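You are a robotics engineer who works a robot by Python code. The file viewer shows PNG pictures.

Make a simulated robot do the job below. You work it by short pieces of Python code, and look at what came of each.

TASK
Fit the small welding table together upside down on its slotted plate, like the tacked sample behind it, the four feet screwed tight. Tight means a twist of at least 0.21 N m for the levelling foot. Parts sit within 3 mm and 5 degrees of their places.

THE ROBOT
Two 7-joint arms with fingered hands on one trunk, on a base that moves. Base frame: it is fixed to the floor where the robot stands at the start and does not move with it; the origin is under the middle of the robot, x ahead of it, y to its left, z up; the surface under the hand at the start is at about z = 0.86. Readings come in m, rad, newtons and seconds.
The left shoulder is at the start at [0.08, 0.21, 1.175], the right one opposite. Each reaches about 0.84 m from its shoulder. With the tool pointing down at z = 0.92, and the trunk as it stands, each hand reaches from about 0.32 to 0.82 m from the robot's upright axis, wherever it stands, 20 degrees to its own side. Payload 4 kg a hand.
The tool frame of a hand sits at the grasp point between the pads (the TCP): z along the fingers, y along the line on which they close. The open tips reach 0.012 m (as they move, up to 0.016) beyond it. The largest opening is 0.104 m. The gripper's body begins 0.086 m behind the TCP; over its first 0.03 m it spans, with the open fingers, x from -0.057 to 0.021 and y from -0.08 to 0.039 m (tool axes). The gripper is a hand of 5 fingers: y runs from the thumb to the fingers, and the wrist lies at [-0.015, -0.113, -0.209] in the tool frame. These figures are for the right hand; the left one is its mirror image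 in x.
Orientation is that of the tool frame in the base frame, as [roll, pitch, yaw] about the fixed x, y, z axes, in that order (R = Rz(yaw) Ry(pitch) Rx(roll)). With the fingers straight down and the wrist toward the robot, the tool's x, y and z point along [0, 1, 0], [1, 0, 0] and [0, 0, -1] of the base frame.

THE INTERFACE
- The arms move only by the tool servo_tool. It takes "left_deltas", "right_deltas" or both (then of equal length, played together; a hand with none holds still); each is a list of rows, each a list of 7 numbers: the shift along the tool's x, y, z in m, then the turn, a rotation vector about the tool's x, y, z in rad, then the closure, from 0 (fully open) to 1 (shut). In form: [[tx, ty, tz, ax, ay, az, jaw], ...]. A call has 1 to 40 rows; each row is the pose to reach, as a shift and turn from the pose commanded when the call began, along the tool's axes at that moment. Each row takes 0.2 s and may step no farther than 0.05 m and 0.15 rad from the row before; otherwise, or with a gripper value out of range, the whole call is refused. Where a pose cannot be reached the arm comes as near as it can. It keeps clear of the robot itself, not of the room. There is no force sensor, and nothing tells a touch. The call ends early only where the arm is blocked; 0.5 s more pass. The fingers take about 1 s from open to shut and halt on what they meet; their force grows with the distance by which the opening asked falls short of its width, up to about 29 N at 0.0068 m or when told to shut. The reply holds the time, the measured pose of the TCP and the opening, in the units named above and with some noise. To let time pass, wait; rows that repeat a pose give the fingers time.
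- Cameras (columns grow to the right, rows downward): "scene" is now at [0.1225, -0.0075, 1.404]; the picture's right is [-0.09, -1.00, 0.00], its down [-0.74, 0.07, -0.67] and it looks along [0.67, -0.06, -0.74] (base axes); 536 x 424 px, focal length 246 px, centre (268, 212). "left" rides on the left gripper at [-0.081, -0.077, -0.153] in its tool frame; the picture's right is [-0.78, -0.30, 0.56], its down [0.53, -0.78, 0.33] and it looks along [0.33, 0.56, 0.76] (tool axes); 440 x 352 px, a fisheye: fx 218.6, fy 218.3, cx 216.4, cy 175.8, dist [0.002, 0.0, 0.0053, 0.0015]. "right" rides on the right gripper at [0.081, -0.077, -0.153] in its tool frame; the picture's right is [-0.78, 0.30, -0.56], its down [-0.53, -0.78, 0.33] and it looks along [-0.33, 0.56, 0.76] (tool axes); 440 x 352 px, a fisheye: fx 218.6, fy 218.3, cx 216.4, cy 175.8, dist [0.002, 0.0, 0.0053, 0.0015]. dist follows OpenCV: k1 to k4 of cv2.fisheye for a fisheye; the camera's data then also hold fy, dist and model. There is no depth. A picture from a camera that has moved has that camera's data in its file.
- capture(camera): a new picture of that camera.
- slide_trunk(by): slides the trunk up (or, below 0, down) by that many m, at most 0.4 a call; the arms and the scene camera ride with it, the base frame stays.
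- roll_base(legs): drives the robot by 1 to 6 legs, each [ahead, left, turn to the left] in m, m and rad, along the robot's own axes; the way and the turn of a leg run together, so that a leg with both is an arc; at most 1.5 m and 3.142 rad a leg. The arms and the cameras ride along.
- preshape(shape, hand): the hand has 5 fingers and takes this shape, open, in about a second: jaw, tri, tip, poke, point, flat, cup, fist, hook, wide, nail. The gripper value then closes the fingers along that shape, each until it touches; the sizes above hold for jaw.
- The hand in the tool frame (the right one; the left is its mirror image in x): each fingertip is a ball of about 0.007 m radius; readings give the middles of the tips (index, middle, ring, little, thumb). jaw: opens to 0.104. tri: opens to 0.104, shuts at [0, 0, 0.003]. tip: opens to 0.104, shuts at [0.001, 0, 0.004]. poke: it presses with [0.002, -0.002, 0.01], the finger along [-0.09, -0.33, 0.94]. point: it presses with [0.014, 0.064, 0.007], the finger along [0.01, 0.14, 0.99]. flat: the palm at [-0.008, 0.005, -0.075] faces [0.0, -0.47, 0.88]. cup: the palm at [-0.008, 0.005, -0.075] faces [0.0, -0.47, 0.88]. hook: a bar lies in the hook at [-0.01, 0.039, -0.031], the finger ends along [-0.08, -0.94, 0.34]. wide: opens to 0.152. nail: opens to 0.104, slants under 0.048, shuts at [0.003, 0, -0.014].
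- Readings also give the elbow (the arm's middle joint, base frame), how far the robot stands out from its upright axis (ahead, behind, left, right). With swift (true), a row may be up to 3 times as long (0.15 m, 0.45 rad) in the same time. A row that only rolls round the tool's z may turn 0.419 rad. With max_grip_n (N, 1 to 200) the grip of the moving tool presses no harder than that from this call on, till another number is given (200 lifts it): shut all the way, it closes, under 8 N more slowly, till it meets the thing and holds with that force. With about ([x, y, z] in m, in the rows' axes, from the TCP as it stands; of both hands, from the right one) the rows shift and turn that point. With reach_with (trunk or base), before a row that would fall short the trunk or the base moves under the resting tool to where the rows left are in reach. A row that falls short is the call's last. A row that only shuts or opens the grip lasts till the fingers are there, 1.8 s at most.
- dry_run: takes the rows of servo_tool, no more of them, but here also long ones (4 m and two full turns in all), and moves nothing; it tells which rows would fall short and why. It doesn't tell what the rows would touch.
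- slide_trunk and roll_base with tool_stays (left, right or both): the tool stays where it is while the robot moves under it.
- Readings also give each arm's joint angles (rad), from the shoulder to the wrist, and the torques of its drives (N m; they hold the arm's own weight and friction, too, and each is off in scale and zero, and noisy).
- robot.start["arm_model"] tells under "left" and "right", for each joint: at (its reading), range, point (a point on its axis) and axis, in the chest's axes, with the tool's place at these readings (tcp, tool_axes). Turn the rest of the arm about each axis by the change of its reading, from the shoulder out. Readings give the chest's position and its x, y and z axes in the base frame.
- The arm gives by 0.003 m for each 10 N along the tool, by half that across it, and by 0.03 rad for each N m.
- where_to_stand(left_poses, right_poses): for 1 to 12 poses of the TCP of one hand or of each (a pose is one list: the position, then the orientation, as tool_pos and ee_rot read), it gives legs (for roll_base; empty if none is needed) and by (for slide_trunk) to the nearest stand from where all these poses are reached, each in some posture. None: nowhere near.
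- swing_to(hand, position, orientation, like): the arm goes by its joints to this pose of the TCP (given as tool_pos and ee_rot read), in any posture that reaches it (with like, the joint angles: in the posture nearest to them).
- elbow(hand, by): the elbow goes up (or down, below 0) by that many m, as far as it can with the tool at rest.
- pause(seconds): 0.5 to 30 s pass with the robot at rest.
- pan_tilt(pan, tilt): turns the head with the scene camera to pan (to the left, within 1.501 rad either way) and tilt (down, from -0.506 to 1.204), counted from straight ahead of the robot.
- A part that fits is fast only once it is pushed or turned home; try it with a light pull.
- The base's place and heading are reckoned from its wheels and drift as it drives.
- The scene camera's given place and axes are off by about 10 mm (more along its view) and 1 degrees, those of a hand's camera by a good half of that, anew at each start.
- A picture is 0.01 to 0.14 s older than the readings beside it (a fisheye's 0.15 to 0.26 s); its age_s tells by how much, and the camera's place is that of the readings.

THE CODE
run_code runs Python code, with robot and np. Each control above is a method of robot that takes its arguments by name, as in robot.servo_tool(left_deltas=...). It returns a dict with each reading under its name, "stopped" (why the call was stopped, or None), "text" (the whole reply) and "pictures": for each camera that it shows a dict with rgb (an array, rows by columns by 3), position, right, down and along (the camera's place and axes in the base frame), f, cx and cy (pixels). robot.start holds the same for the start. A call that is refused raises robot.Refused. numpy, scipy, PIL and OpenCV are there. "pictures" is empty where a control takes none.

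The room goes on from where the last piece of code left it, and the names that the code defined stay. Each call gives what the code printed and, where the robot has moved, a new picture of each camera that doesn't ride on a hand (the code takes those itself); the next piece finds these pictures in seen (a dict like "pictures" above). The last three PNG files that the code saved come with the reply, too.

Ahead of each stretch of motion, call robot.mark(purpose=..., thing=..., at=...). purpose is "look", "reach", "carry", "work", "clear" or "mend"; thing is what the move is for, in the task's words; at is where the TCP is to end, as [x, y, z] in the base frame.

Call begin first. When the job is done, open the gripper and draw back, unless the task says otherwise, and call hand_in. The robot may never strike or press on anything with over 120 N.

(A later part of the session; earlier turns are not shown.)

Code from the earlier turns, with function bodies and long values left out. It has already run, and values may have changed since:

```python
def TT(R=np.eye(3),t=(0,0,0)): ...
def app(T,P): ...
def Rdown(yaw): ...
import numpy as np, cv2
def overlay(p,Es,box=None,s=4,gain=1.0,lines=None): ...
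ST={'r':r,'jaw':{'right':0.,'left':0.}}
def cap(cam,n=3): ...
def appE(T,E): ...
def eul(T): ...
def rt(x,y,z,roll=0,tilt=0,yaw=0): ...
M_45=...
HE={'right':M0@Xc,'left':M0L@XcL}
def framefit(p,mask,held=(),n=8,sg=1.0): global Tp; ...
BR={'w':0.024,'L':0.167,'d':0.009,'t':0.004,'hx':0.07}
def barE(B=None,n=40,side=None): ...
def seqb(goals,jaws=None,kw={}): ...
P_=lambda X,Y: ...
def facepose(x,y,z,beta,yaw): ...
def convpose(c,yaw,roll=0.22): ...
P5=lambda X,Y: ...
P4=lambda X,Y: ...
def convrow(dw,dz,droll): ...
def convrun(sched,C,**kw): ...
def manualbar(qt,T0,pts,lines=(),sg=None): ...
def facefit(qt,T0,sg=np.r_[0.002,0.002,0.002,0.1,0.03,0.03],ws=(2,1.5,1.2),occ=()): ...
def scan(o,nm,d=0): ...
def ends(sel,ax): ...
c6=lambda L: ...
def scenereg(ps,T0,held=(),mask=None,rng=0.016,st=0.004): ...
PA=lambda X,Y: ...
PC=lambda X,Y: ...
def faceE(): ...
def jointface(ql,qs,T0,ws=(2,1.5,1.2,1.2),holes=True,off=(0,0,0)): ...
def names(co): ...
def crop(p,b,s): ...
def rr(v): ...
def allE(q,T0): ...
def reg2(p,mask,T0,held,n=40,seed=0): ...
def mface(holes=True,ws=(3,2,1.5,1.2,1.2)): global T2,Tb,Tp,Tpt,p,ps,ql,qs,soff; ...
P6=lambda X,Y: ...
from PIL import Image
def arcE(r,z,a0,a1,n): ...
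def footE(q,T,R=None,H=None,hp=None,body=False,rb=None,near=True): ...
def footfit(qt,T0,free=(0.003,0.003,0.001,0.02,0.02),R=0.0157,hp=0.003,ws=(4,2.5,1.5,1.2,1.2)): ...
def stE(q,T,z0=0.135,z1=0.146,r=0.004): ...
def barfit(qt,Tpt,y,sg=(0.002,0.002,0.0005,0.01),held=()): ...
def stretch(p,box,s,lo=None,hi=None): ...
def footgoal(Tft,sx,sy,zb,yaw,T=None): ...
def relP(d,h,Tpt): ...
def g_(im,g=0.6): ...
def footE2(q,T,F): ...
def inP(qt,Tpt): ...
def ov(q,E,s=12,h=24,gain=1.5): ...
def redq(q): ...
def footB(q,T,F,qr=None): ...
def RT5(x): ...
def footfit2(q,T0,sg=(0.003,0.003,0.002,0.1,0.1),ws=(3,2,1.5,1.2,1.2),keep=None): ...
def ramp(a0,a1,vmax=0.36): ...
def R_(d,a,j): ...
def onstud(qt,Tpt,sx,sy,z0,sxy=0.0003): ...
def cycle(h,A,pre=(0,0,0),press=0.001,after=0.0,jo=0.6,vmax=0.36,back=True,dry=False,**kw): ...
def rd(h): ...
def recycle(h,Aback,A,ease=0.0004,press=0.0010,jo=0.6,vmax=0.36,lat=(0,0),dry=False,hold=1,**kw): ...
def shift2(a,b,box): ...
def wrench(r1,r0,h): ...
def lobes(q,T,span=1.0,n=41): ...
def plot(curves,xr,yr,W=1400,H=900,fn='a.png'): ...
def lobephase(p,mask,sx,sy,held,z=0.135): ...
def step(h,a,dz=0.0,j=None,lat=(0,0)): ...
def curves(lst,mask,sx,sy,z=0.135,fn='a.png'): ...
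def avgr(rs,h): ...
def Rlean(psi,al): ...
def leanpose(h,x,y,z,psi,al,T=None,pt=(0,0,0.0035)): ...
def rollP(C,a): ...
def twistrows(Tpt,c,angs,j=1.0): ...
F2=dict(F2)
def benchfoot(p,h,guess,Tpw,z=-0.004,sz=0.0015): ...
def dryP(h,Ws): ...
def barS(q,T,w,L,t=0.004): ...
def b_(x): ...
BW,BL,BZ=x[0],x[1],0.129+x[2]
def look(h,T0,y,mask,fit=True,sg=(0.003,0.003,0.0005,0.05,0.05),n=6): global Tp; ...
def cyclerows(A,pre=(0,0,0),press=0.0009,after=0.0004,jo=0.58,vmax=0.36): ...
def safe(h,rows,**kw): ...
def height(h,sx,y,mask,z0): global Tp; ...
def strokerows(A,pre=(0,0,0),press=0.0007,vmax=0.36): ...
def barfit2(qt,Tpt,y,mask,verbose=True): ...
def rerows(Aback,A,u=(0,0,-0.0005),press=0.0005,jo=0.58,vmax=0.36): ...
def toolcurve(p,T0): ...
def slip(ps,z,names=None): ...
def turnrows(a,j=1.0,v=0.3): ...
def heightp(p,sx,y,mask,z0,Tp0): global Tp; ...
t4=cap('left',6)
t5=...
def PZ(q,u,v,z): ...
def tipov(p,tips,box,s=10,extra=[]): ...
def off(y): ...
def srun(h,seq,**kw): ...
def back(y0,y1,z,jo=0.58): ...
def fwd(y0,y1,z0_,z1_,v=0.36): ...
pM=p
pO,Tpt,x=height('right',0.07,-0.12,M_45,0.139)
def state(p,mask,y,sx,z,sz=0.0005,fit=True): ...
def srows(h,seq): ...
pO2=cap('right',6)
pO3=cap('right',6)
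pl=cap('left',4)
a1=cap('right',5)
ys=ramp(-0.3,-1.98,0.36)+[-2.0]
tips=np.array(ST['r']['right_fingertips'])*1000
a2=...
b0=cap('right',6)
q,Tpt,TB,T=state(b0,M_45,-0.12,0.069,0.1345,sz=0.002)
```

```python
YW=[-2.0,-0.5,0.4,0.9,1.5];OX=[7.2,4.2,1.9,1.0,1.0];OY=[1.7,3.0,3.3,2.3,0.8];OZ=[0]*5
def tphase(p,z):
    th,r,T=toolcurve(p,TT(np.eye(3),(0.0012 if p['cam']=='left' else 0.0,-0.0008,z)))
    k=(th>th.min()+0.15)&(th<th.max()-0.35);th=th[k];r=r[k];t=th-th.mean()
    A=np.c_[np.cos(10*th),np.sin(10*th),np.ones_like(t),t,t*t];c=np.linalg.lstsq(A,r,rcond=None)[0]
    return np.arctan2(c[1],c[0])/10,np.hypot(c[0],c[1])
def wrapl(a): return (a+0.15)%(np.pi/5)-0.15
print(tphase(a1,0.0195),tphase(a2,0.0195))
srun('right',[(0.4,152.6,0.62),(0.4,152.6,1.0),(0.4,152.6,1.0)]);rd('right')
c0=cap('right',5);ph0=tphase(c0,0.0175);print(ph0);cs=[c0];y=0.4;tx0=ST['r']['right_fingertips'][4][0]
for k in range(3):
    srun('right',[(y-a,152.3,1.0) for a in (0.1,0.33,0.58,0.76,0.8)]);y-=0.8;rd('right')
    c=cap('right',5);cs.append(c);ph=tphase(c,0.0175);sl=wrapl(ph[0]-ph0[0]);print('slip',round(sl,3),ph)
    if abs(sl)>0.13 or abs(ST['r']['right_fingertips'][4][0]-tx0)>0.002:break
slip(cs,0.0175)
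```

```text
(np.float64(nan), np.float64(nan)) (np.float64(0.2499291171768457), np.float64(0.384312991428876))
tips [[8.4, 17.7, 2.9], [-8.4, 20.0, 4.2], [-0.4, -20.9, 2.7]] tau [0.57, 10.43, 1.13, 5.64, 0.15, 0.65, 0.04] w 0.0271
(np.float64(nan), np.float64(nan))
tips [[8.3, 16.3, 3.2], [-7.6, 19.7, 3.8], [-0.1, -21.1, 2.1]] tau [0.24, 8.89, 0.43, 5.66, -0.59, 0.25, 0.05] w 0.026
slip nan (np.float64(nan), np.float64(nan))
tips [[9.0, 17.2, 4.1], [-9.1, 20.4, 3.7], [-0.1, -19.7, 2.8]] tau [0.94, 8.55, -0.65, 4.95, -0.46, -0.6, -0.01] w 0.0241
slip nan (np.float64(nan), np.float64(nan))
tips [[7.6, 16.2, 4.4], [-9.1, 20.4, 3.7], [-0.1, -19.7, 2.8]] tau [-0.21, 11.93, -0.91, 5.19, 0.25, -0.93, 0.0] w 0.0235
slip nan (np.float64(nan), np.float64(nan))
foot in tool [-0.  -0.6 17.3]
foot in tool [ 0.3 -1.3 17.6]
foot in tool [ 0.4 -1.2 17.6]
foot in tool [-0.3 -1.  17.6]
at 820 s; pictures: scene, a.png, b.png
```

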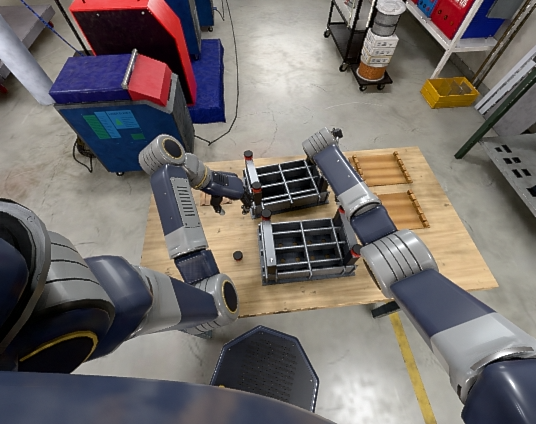

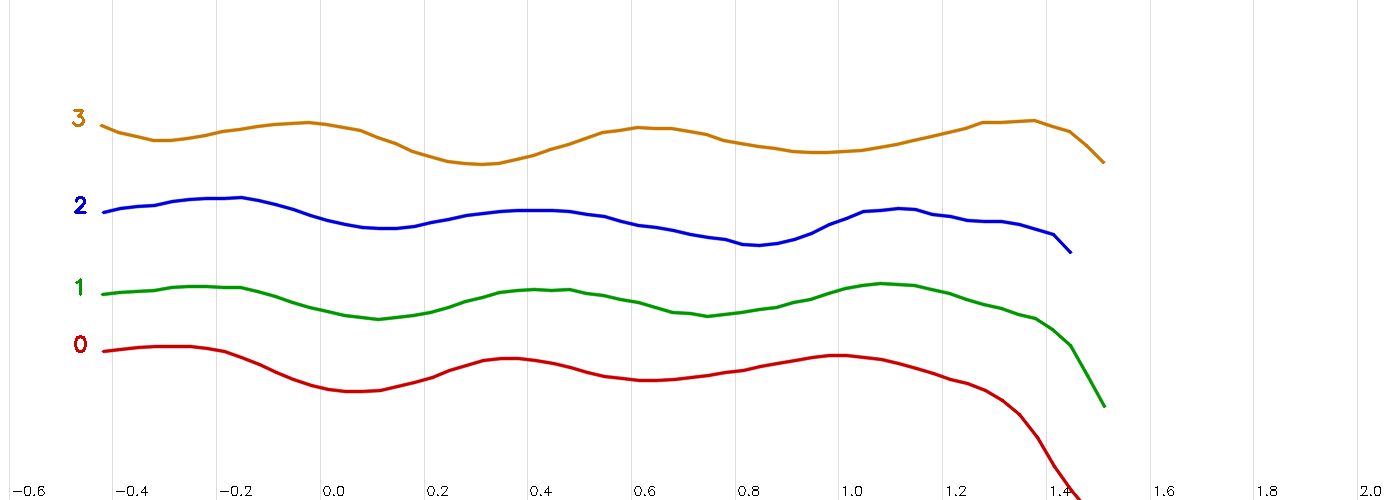

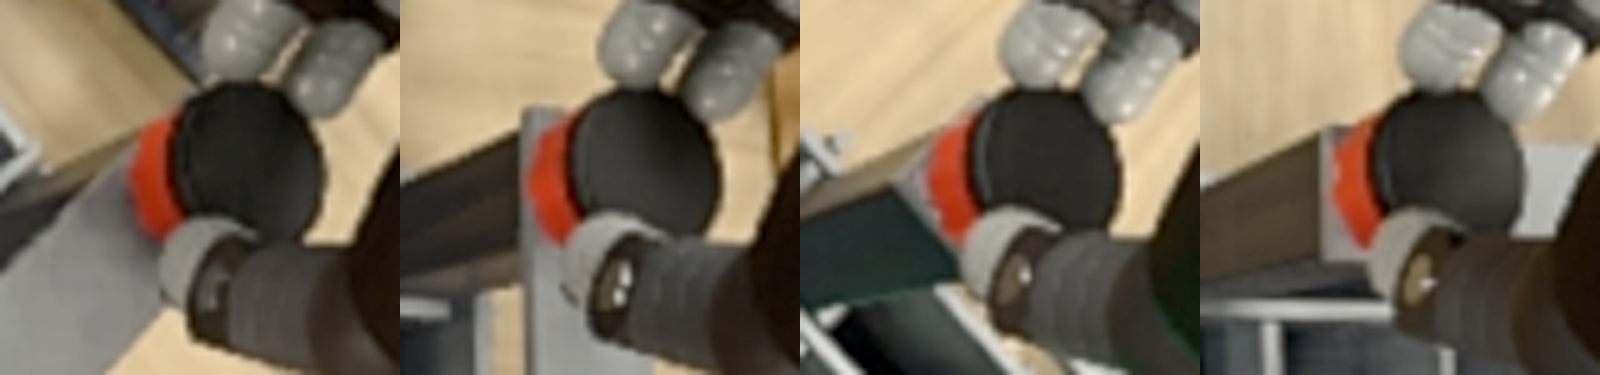

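```python
def tphase(p,z):
    th,r,T=toolcurve(p,TT(np.eye(3),(0.0012 if p['cam']=='left' else 0.0,-0.0008,z)))
    k=np.isfinite(r);th=th[k];r=r[k]
    k=(th>th.min()+0.05)&(th<th.min()+1.6) if p['cam']=='right' else (th<th.max()-0.05)&(th>th.max()-1.6)
    th=th[k];r=r[k];t=th-th.mean()
    A=np.c_[np.cos(10*th),np.sin(10*th),np.ones_like(t),t,t*t];c=np.linalg.lstsq(A,r,rcond=None)[0]
    return round(float(np.arctan2(c[1],c[0])/10),3),round(float(np.hypot(c[0],c[1])),2)
print([tphase(c,0.0175) for c in cs])
srun('right',[(-2.0,152.5,0.58)]+back(-2.0,0.0,152.3)+[(0.0,152.3,0.58)]);rd('right')
b1=cap('right',6);q,Tpt,TB,T=state(b1,M_45,-0.12,0.069,0.134,sz=0.002)
Image.fromarray(g_(overlay(q,[appE(TB,barE(dict(BR,w=BW,L=BL))),footE2(q,T,F2)],(163,175,253,260),9,1.0),0.6)).save('b.png')
curves([('b0',b0),('c2',cs[2]),('c3',cs[3]),('b1',b1)],M_45,0.069,-0.12,z=0.134)
```

```text
[(-0.262, 0.35), (-0.19, 0.34), (-0.167, 0.33), (0.003, 0.37)]
tips [[9.1, 28.4, 3.3], [-9.2, 29.1, 4.0], [-1.3, -30.3, 2.9]] tau [0.46, 9.34, 0.64, 6.6, -0.06, 1.01, 0.04] w 0.044
frame 1168 pts 0.18 px [ 2.7  2.2  1.   4.2 -0.9  8.7]
bar [ 0.2 -0.   0.3  5. ] [0.3 0.2 0.4 2. ] holes [[70.2, -119.7, 134.4], [-69.8, -120.4, 134.4]]
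foot [  69.  -119.6  136.1] in tool [ 2.4 -0.5 17. ] tool [  69.5 -121.9  153.1]
frame 1287 pts 0.19 px [ 0.7  1.3  1.5  2.3 -0.5 13.4]
65 pts 0.49 px
bar [-0.2  0.1  0.6  5.9] [0.3 0.1 0.5 1.6] holes [[69.8, -119.4, 133.6], [-70.2, -120.3, 133.6]]
b0 foot [  70.6 -120.8  134.4] in tool [ 1.2  1.4 18.2]
frame 982 pts 0.21 px [ 7.2 -0.2  2.2  5.3 -8.9 -2.5]
52 pts 0.32 px
bar [0.7 0.2 0.2 0.2] [0.2 0.3 0.4 3. ] holes [[70.7, -119.8, 133.2], [-69.3, -119.8, 133.2]]
c2 foot [  69.5 -120.   134.1] in tool [-0.2 -0.6 18.8]
frame 851 pts 0.26 px [  6.5  -3.1   2.1   5.4 -12.2   1. ]
18 pts 0.22 px
bar [ 1.7  2.2 -0.   1.9] [0.3 0.5 0.5 7.2] holes [[71.7, -117.7, 133.0], [-68.3, -117.9, 133.0]]
c3 foot [  69.5 -118.1  134.1] in tool [-1.3 -0.3 19.4]
frame 1168 pts 0.19 px [ 2.7  2.2  0.8  4.7 -5.4  8.4]
53 pts 0.27 px
bar [ 1.6 -0.3  0.6  9.2] [0.4 0.2 0.5 2.1] holes [[71.6, -119.7, 133.6], [-68.4, -120.9, 133.6]]
b1 foot [  70.7 -120.5  134.3] in tool [ 1.5  0.5 18.6]
at 823 s; pictures: scene, b.png, a.png
```

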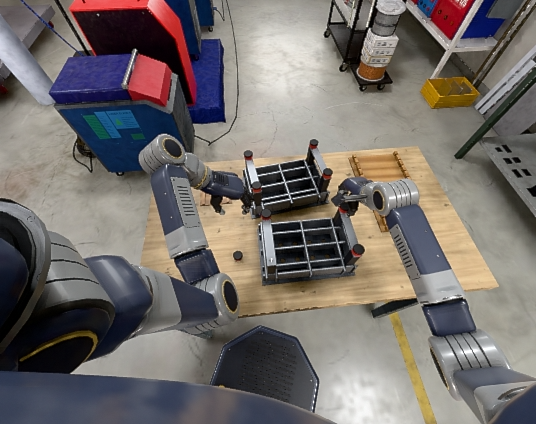

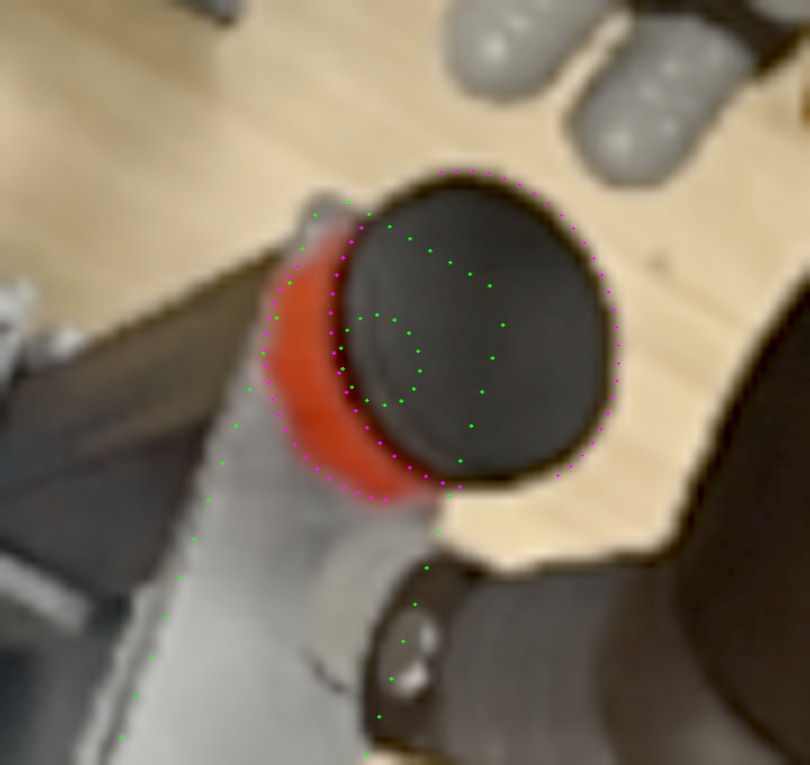

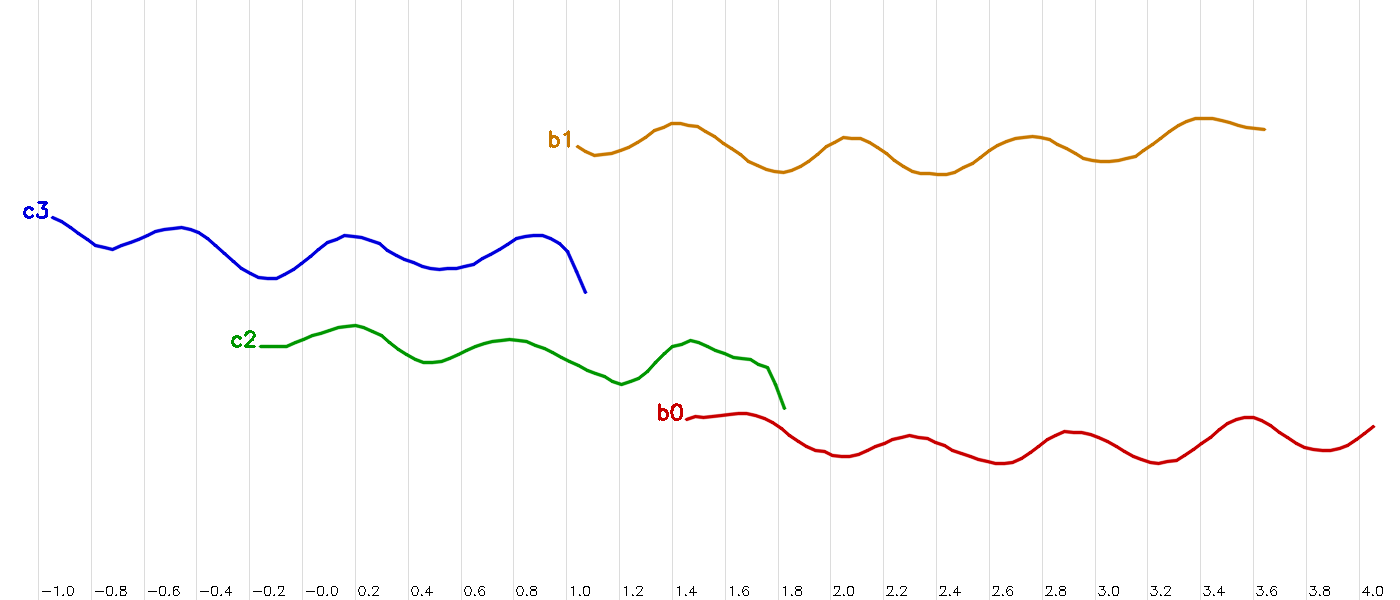

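```python
OY=[1.9,4.0,4.6,2.8,0.8]
srun('right',[(0.0,151.8,0.62),(0.0,151.8,1.0),(0.0,151.8,1.0)],max_grip_n=12);rd('right')
c0=cap('right',5);ph0=tphase(c0,0.0175);print(ph0);cs=[c0];y=0.0;tx0=ST['r']['right_fingertips'][4][0];r0=dict(ST['r'])
for k in range(5):
    srun('right',[(y-a,151.7,1.0) for a in (0.1,0.28,0.38,0.4)]);y-=0.4;rd('right')
    c=cap('right',5);cs.append(c);ph=tphase(c,0.0175);sl=wrapl(ph[0]-ph0[0]);print('slip',round(sl,3),ph)
    if abs(sl)>0.2 or abs(ST['r']['right_fingertips'][4][0]-tx0)>0.002:break
slip(cs[-4:],0.0175)
```

```text
tips [[9.2, 16.7, 4.6], [-8.4, 20.4, 3.5], [-0.1, -19.9, 2.8]] tau [0.02, 8.47, 0.35, 5.66, -0.11, 0.19, -0.08] w 0.0249
(-0.076, 0.37)
tips [[9.3, 16.0, 3.4], [-8.0, 21.1, 4.9], [-0.7, -19.8, 1.2]] tau [1.12, 8.27, 0.57, 4.48, -0.65, -0.67, -0.01] w 0.0244
slip 0.259 (0.183, 0.33)
foot in tool [ 0.4 -0.5 17.4]
foot in tool [-1.5 -0.5 17.6]
at 826 s; pictures: scene, a.png, b.png
```

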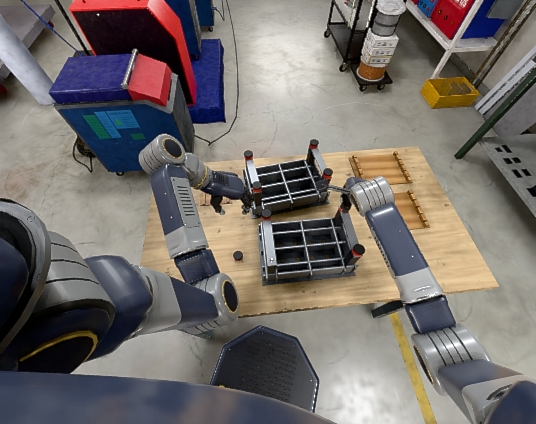

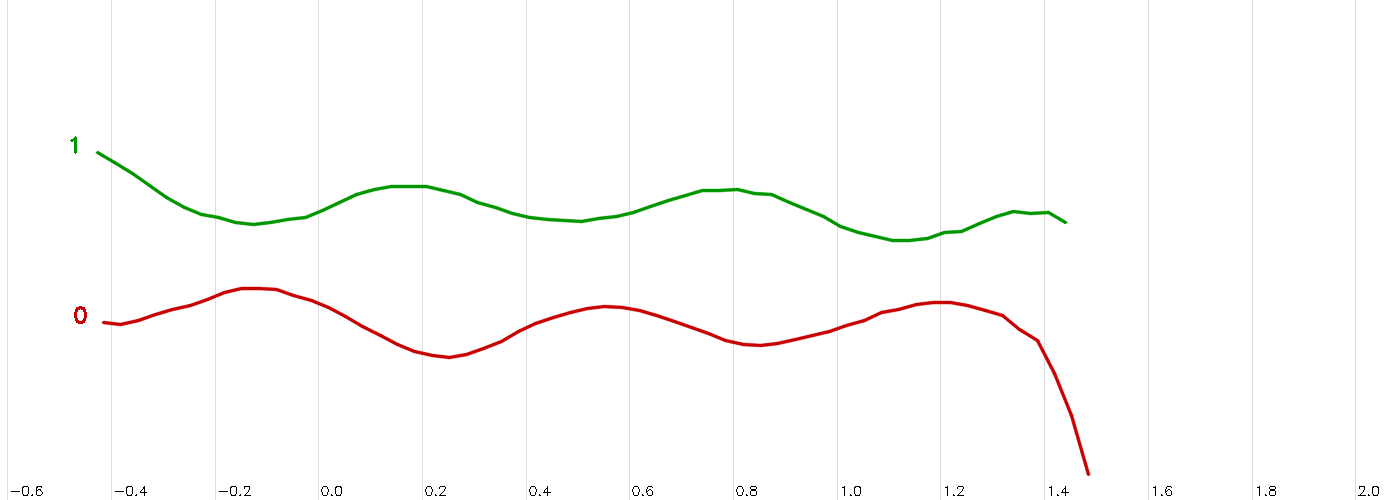

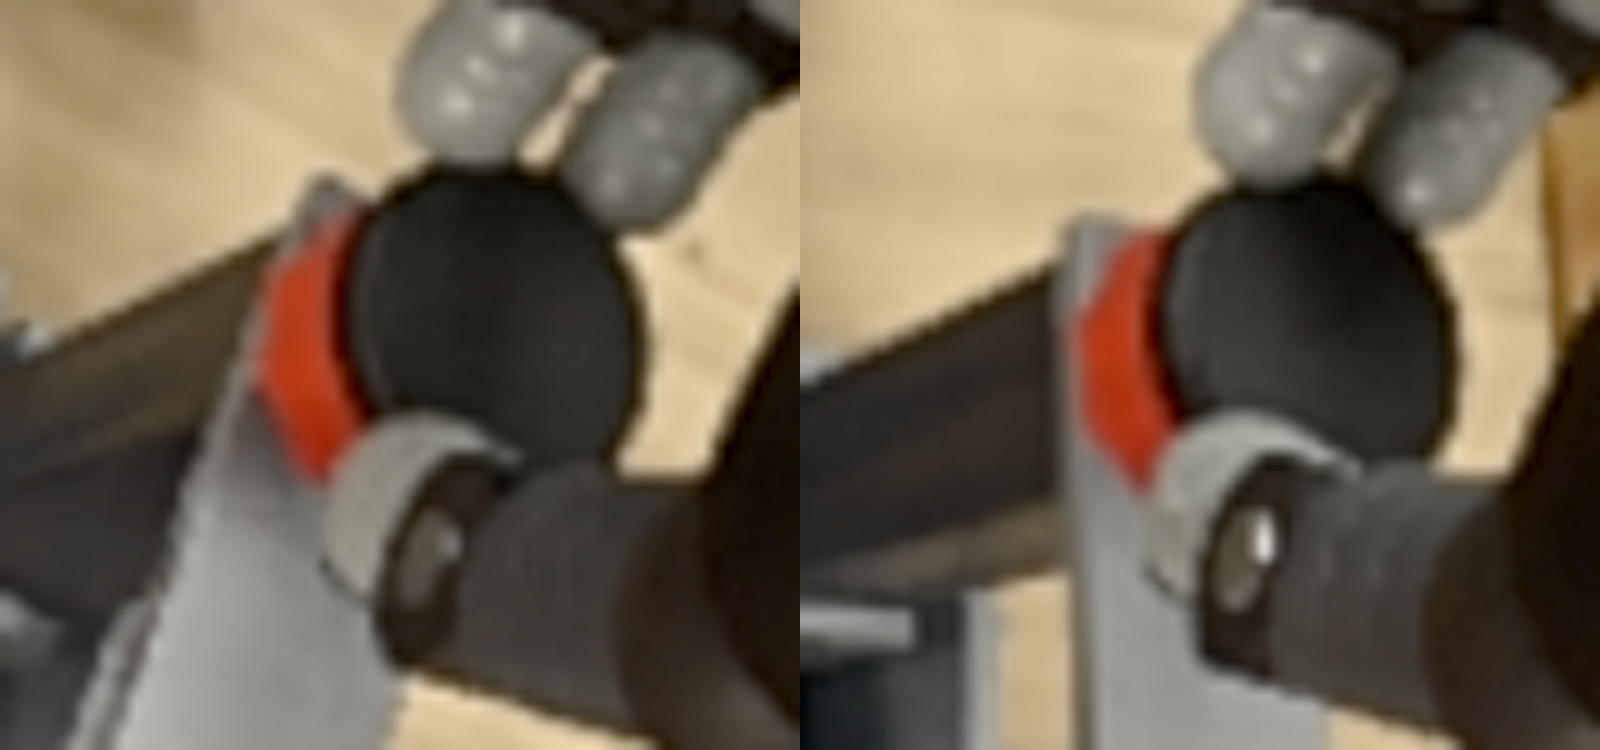

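```python
r1=dict(ST['r']);wrench(r1,r0,'right')
srun('right',[(-0.4,151.7,0.6),(-0.4,151.2,0.6),(-0.4,151.2,0.6)]);rd('right');r2=dict(ST['r']);wrench(r1,r2,'right')
b2=cap('right',6);q,Tpt,TB,T=state(b2,M_45,-0.12,0.069,0.134,sz=0.0005)
Image.fromarray(g_(overlay(q,[appE(TB,barE(dict(BR,w=BW,L=BL))),footE2(q,T,F2)],(163,175,253,260),9,1.0),0.6)).save('b.png')
curves([('b1',b1),('grip',cs[0]),('tw',cs[1]),('b2',b2)],M_45,0.069,-0.12,z=0.134)
```

```text
F [-2.2 -2.1 -1. ] M [-0.09  0.01 -0.3 ] sdMz 0.09
tips [[8.9, 27.7, 4.4], [-7.8, 27.1, 4.2], [-1.0, -27.8, 3.1]] tau [0.6, 9.8, 0.3, 6.81, -0.57, 0.79, 0.05] w 0.0412
F [-4.2 -1.6 -3.2] M [-0.03  0.05 -0.18] sdMz 0.09
frame 1062 pts 0.25 px [ 4.1  1.9  2.2  9.4 -3.8  4. ]
bar [-0.1  0.4  0.2  9.9] [0.2 0.2 0.4 2.6] holes [[69.9, -118.9, 134.3], [-70.1, -120.3, 134.3]]
foot [  69.9 -119.8  134.6] in tool [ 0.3  0.7 16.6] tool [  69.2 -119.7  151.2]
frame 1168 pts 0.18 px [ 2.7  2.2  1.   6.2 -0.5  8.4]
54 pts 0.24 px
bar [ 1.3 -0.1  0.5  7. ] [0.4 0.2 0.5 2.1] holes [[71.3, -119.6, 133.5], [-68.7, -120.6, 133.5]]
b1 foot [  70.1 -120.5  134.4] in tool [ 1.3  0.6 18.9]
frame 1165 pts 0.18 px [2.7 1.8 1.6 2.7 0.7 2.7]
53 pts 0.18 px
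bar [ 0.6 -0.2  0.5  6. ] [0.4 0.2 0.5 2. ] holes [[70.6, -119.7, 133.5], [-69.4, -120.6, 133.5]]
grip foot [  69.6 -120.5  134.3] in tool [-0.4  0.2 18.8]
frame 1066 pts 0.25 px [2.8 1.1 3.5 7.4 1.1 2.8]
50 pts 0.28 px
bar [ 0.4 -0.6  0.4  8. ] [0.3 0.3 0.5 2.2] holes [[70.4, -120.0, 133.4], [-69.6, -121.1, 133.4]]
tw foot [  69.8 -120.8  134.1] in tool [-2.2  0.3 19.2]
frame 1068 pts 0.25 px [ 4.1  1.9  2.4 11.   0.3  3.5]
51 pts 0.29 px
bar [0.2 0.2 0.4 4. ] [0.3 0.3 0.5 2.2] holes [[70.2, -119.6, 133.4], [-69.8, -120.1, 133.4]]
b2 foot [  69.6 -120.2  134.3] in tool [-0.2  1.1 17.2]
at 828 s; pictures: scene, b.png, a.png
```

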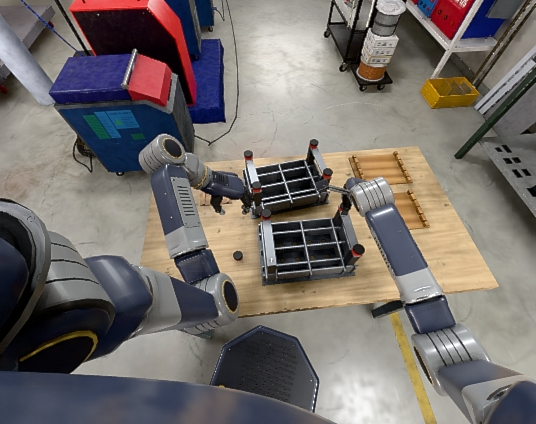

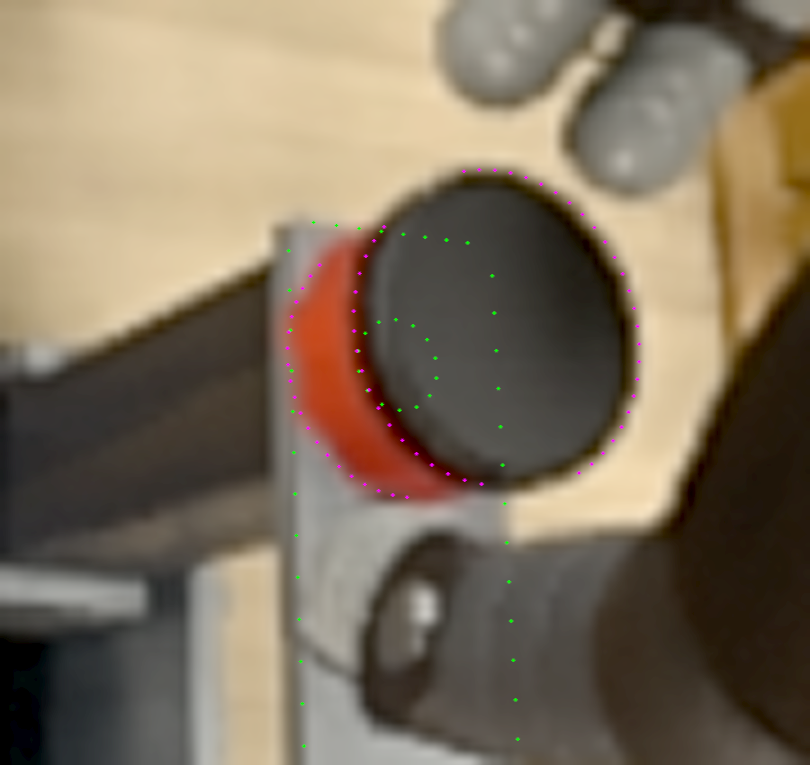

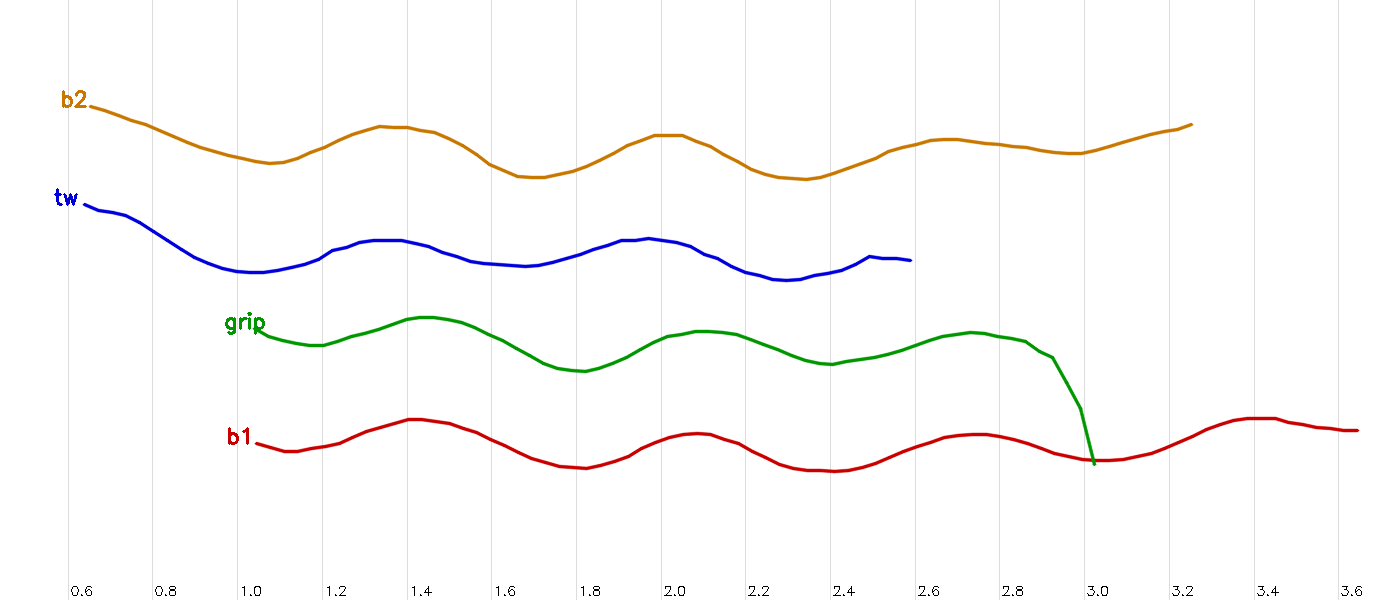

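```python
e=(0.27,-1.2)
srun('right',[(-0.4,151.3,0.62)+e,(-0.4,151.3,1.0)+e,(-0.4,151.3,1.0)+e],max_grip_n=21)
r0=dict(ST['r']);rd('right');d1=cap('right',6)
tips=np.array(r0['right_fingertips'])[[0,1,4]]*1000
ok=abs(tips[2,0])<3 and tips[2,1]<-15 and tips[0,1]>12.5 and tips[1,1]>13
print(ok)
if ok:
    srun('right',[(-0.4-a,151.2,1.0)+e for a in (0.14,0.3,0.40,0.42,0.42)])
    r1=dict(ST['r']);rd('right');d2=cap('right',6);wrench(r1,r0,'right')
    curves([('open',b2),('grip',d1),('twist',d2)],M_45,0.0695,-0.12,z=0.134)
    Image.fromarray(np.hstack([g_(crop(p,(160,170,260,265),5),0.7) for p in (b2,d1,d2)])).save('b.png')
```

```text
tips [[8.3, 18.9, 4.5], [-9.3, 20.3, 4.2], [0.6, -18.5, 3.0]] tau [0.47, 10.0, 0.75, 6.51, -0.53, 0.78, -0.03] w 0.025
True
tips [[9.3, 16.7, 4.2], [-9.0, 20.5, 4.4], [-2.9, -18.9, 1.5]] tau [1.38, 9.8, 0.01, 5.17, -1.06, -0.21, 0.08] w 0.0223
F [-2.3 -1.8 -0.8] M [-0.18  0.   -0.37] sdMz 0.09
frame 1064 pts 0.25 px [ 4.1  1.9  2.6 13.  -0.3  3.6]
51 pts 0.30 px
bar [0.3 0.3 0.4 4.3] [0.3 0.3 0.5 2.2] holes [[70.3, -119.4, 133.4], [-69.7, -120.0, 133.4]]
open foot [  69.7 -120.   134.3] in tool [-0.1  1.1 17.2]
frame 1036 pts 0.24 px [ 4.3  2.6  2.8 16.1 -1.8  3.4]
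54 pts 0.39 px
bar [0.8 0.5 0.4 7.4] [0.3 0.3 0.5 2.4] holes [[70.8, -119.0, 133.4], [-69.2, -120.0, 133.4]]
grip foot [  70.1 -119.8  134.3] in tool [ 0.4  1.  17.4]
frame 1129 pts 0.20 px [ 4.3  1.8  1.7 10.8 -5.6  4.2]
61 pts 0.24 px
bar [ 0.7 -0.4  0.3  5. ] [0.2 0.3 0.4 2.6] holes [[70.6, -120.0, 133.3], [-69.3, -120.7, 133.3]]
twist foot [  70.5 -120.4  134.2] in tool [-0.6  0.7 17.7]
at 830 s; pictures: scene, a.png, b.png
```

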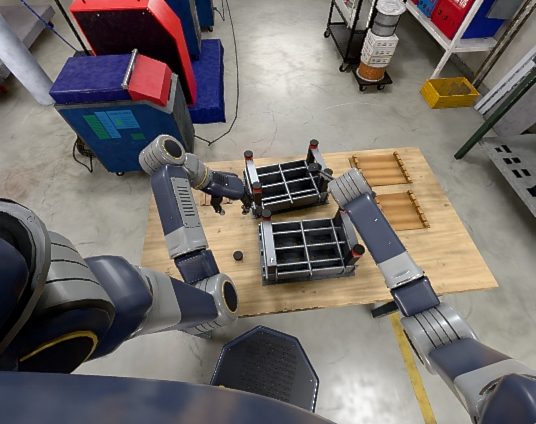

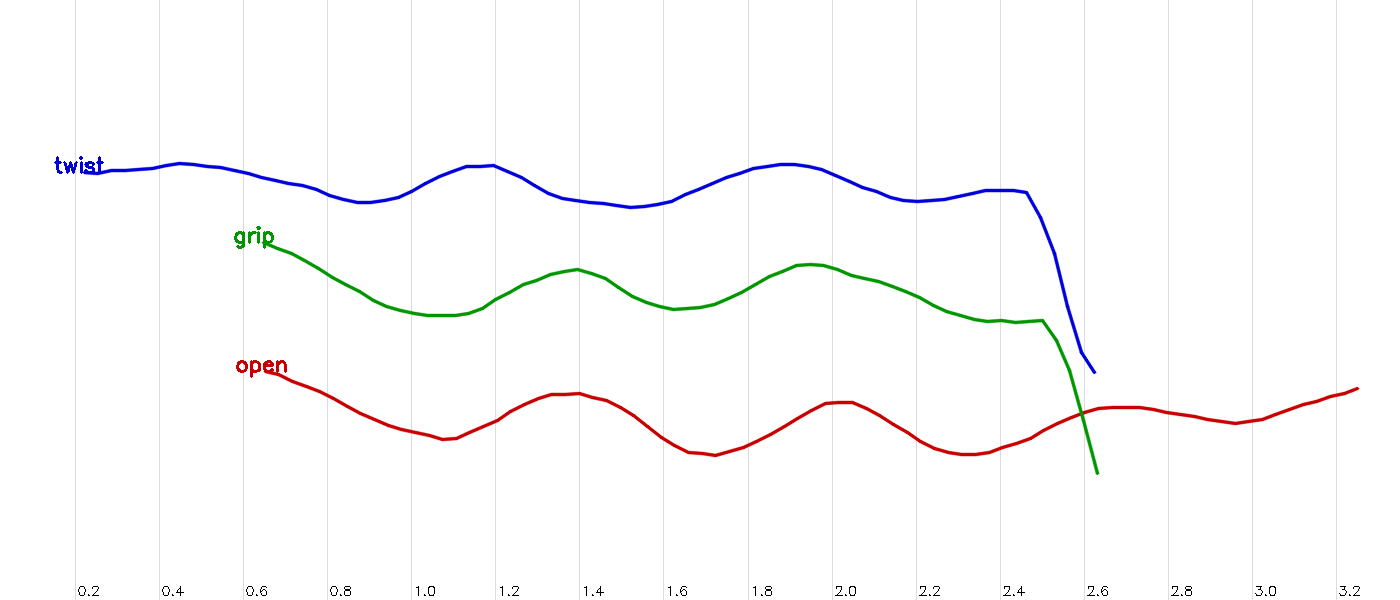

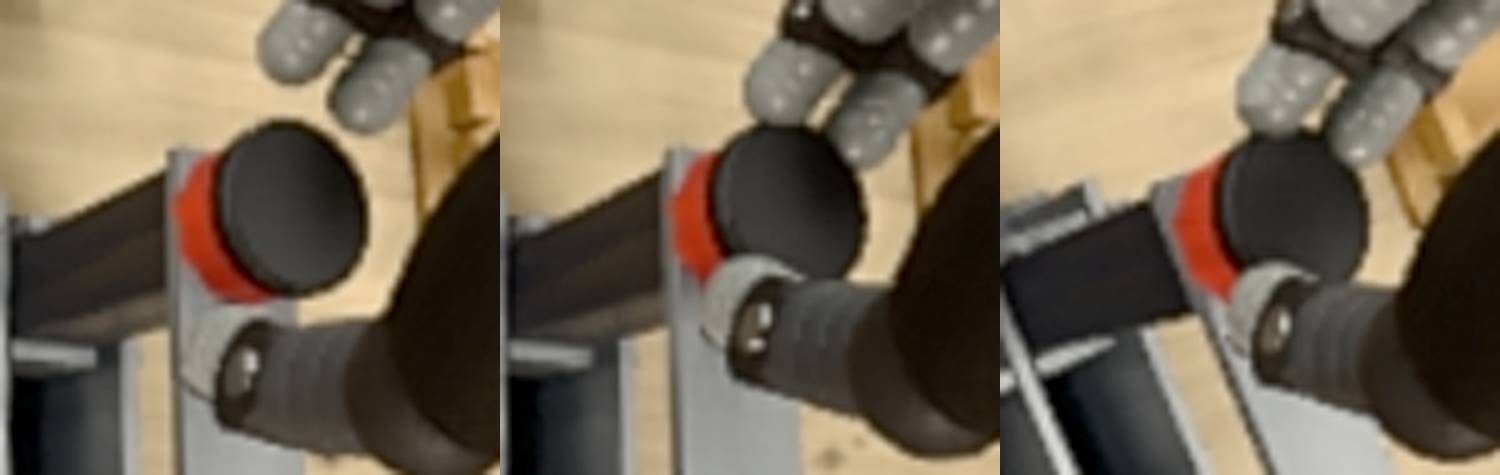

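```python
srun('right',[(-0.82,151.2,0.6)+e,(-0.8,151.2,0.6)+e,(-0.8,151.2,0.6)+e]);rd('right');r2=dict(ST['r']);wrench(r1,r2,'right')
b3=cap('right',6);q,Tpt,TB,T=state(b3,M_45,-0.12,0.0695,0.134,sz=0.0005)
ft=app(Tpt,T[:3,3])*1000;dd=Rdown(-0.8)@np.array([ft[0]-1.0,ft[1]+0.2,0]);print(dd)
if np.abs(dd).max()<2.5:
    e=(e[0]+dd[0],e[1]+dd[1])
    srun('right',[(-0.8,151.1,0.62)+e,(-0.8,151.1,1.0)+e,(-0.8,151.1,1.0)+e],max_grip_n=28)
    r0=dict(ST['r']);rd('right');d3=cap('right',6)
    tips=np.array(r0['right_fingertips'])[[0,1,4]]*1000
    ok=abs(tips[2,0])<3 and tips[2,1]<-15 and tips[0,1]>12.5 and tips[1,1]>13
    print(ok)
    if ok:
        srun('right',[(-0.8-a,151.0,1.0)+e for a in (0.16,0.33,0.40,0.40)])
        r1=dict(ST['r']);rd('right');d4=cap('right',6);wrench(r1,r0,'right')
        curves([('b2',b2),('open',b3),('twist',d4)],M_45,0.0695,-0.12,z=0.134)
        Image.fromarray(np.hstack([g_(crop(p,(160,170,260,265),5),0.7) for p in (b3,d3,d4)])).save('b.png')
```

```text
tips [[8.0, 27.8, 4.4], [-9.1, 27.6, 4.3], [-0.9, -28.8, 2.5]] tau [0.65, 10.04, 0.16, 6.49, -0.93, 0.36, 0.1] w 0.0431
F [-1.  -1.6 -1.9] M [-0.04  0.03 -0.1 ] sdMz 0.09
frame 1094 pts 0.21 px [ 5.4  1.9  2.2  7.3 -6.7  1.9]
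bar [0.3 0.4 0.1 3.5] [0.2 0.2 0.4 3.3] holes [[70.3, -119.3, 134.2], [-69.7, -119.8, 134.2]]
foot [  70.6 -119.6  134.6] in tool [ 1.4 -0.2 16.7] tool [  70.  -120.5  151.3]
[0.3017 0.2529 0.    ]
tips [[7.9, 18.0, 3.6], [-9.7, 19.9, 4.1], [0.0, -19.2, 2.7]] tau [0.97, 9.22, -0.11, 5.99, -0.6, -0.05, -0.06] w 0.0246
True
tips [[8.0, 15.6, 3.5], [-9.7, 19.9, 4.1], [0.3, -18.9, 1.5]] tau [0.07, 9.24, -0.31, 3.84, -0.32, -0.49, 0.14] w 0.0245
F [ 0.2  0.3 -3.4] M [-0.13  0.1  -0.39] sdMz 0.09
frame 1061 pts 0.25 px [ 4.1  1.9  2.4 10.8 -4.3  3.8]
51 pts 0.29 px
bar [0.7 0.1 0.4 6.3] [0.3 0.3 0.5 2.2] holes [[70.7, -119.4, 133.4], [-69.3, -120.3, 133.4]]
b2 foot [  70.1 -120.   134.3] in tool [ 0.1  1.  17. ]
frame 1095 pts 0.21 px [ 5.4  1.9  2.2  7.5 -6.1  1.8]
59 pts 0.25 px
bar [0.7 0.  0.4 7.8] [0.2 0.3 0.5 2.3] holes [[70.7, -119.4, 133.4], [-69.3, -120.5, 133.4]]
open foot [  70.5 -120.   134.3] in tool [ 1.   0.1 17.1]
frame 1008 pts 0.23 px [ 6.8 -0.5  2.4  9.5 -6.7  0.6]
51 pts 0.23 px
bar [-0.6  0.5  0.1  7.1] [0.2 0.3 0.4 2.6] holes [[69.4, -119.0, 133.1], [-70.6, -120.0, 133.1]]
twist foot [  70.1 -119.4  134.1] in tool [-0.9 -0.8 19.4]
at 835 s; pictures: scene, a.png, b.png
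```

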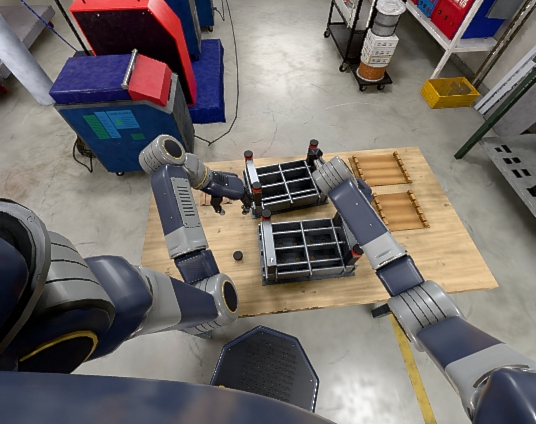

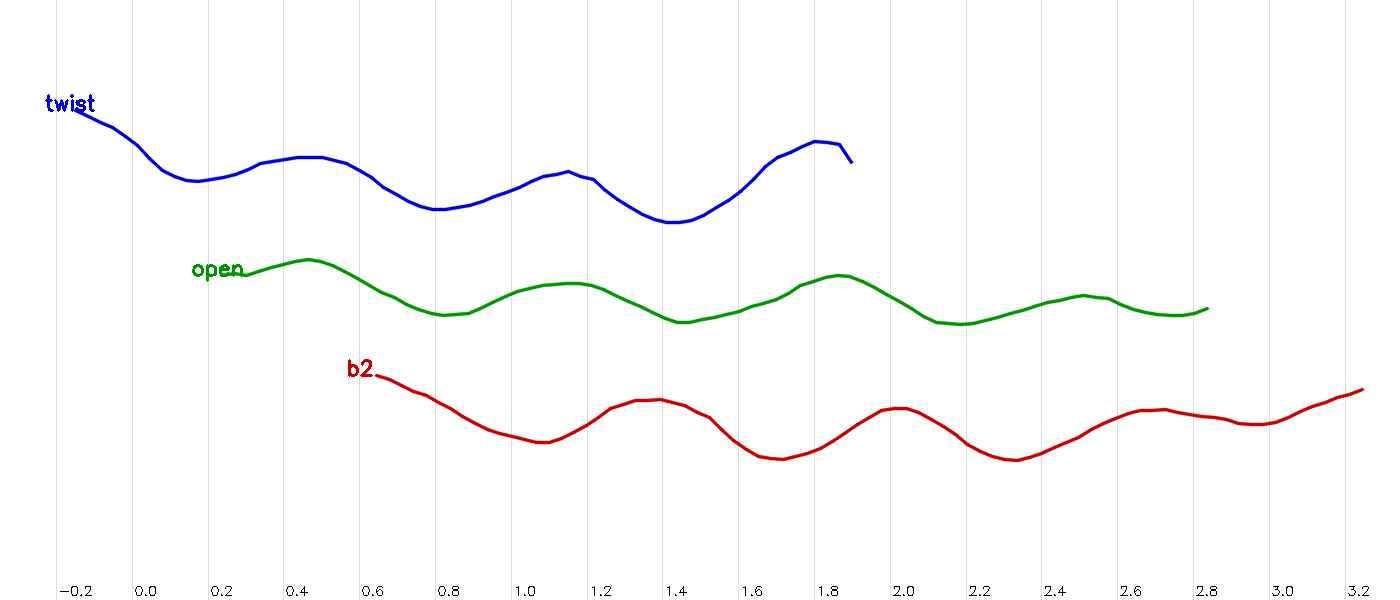

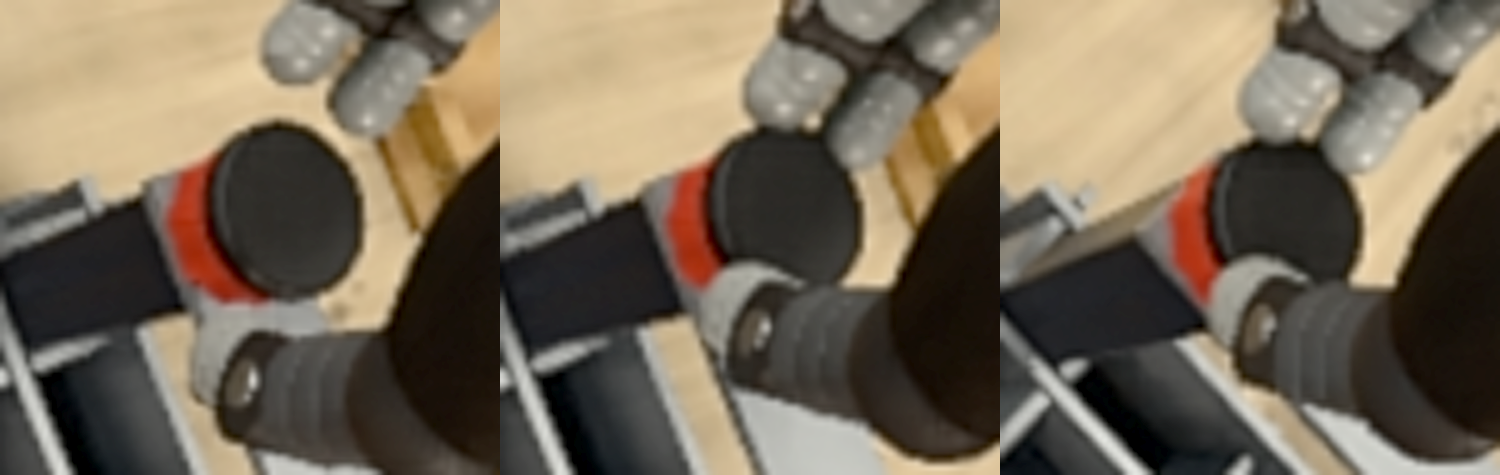

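```python
def mir(p,box,s): return g_(crop(p,box,s),0.55)[:,::-1]
A=np.hstack([mir(t4,(185,170,265,255),9),g_(crop(d3,(168,170,248,255),9),0.55)])
B=np.hstack([mir(t5,(185,170,265,255),9),g_(crop(d4,(168,170,248,255),9),0.55)])
Image.fromarray(np.ascontiguousarray(A)).save('a.png');Image.fromarray(np.ascontiguousarray(B)).save('b.png')
print(eul(HE['left']),eul(HE['right']))
```

```text
[  -80.    -82.1  -156.1   341.   -628.  -2525.1] [  80.1  -80.2 -152.2  348.6  630.  2549.8]
at 835 s; pictures: a.png, b.png
```

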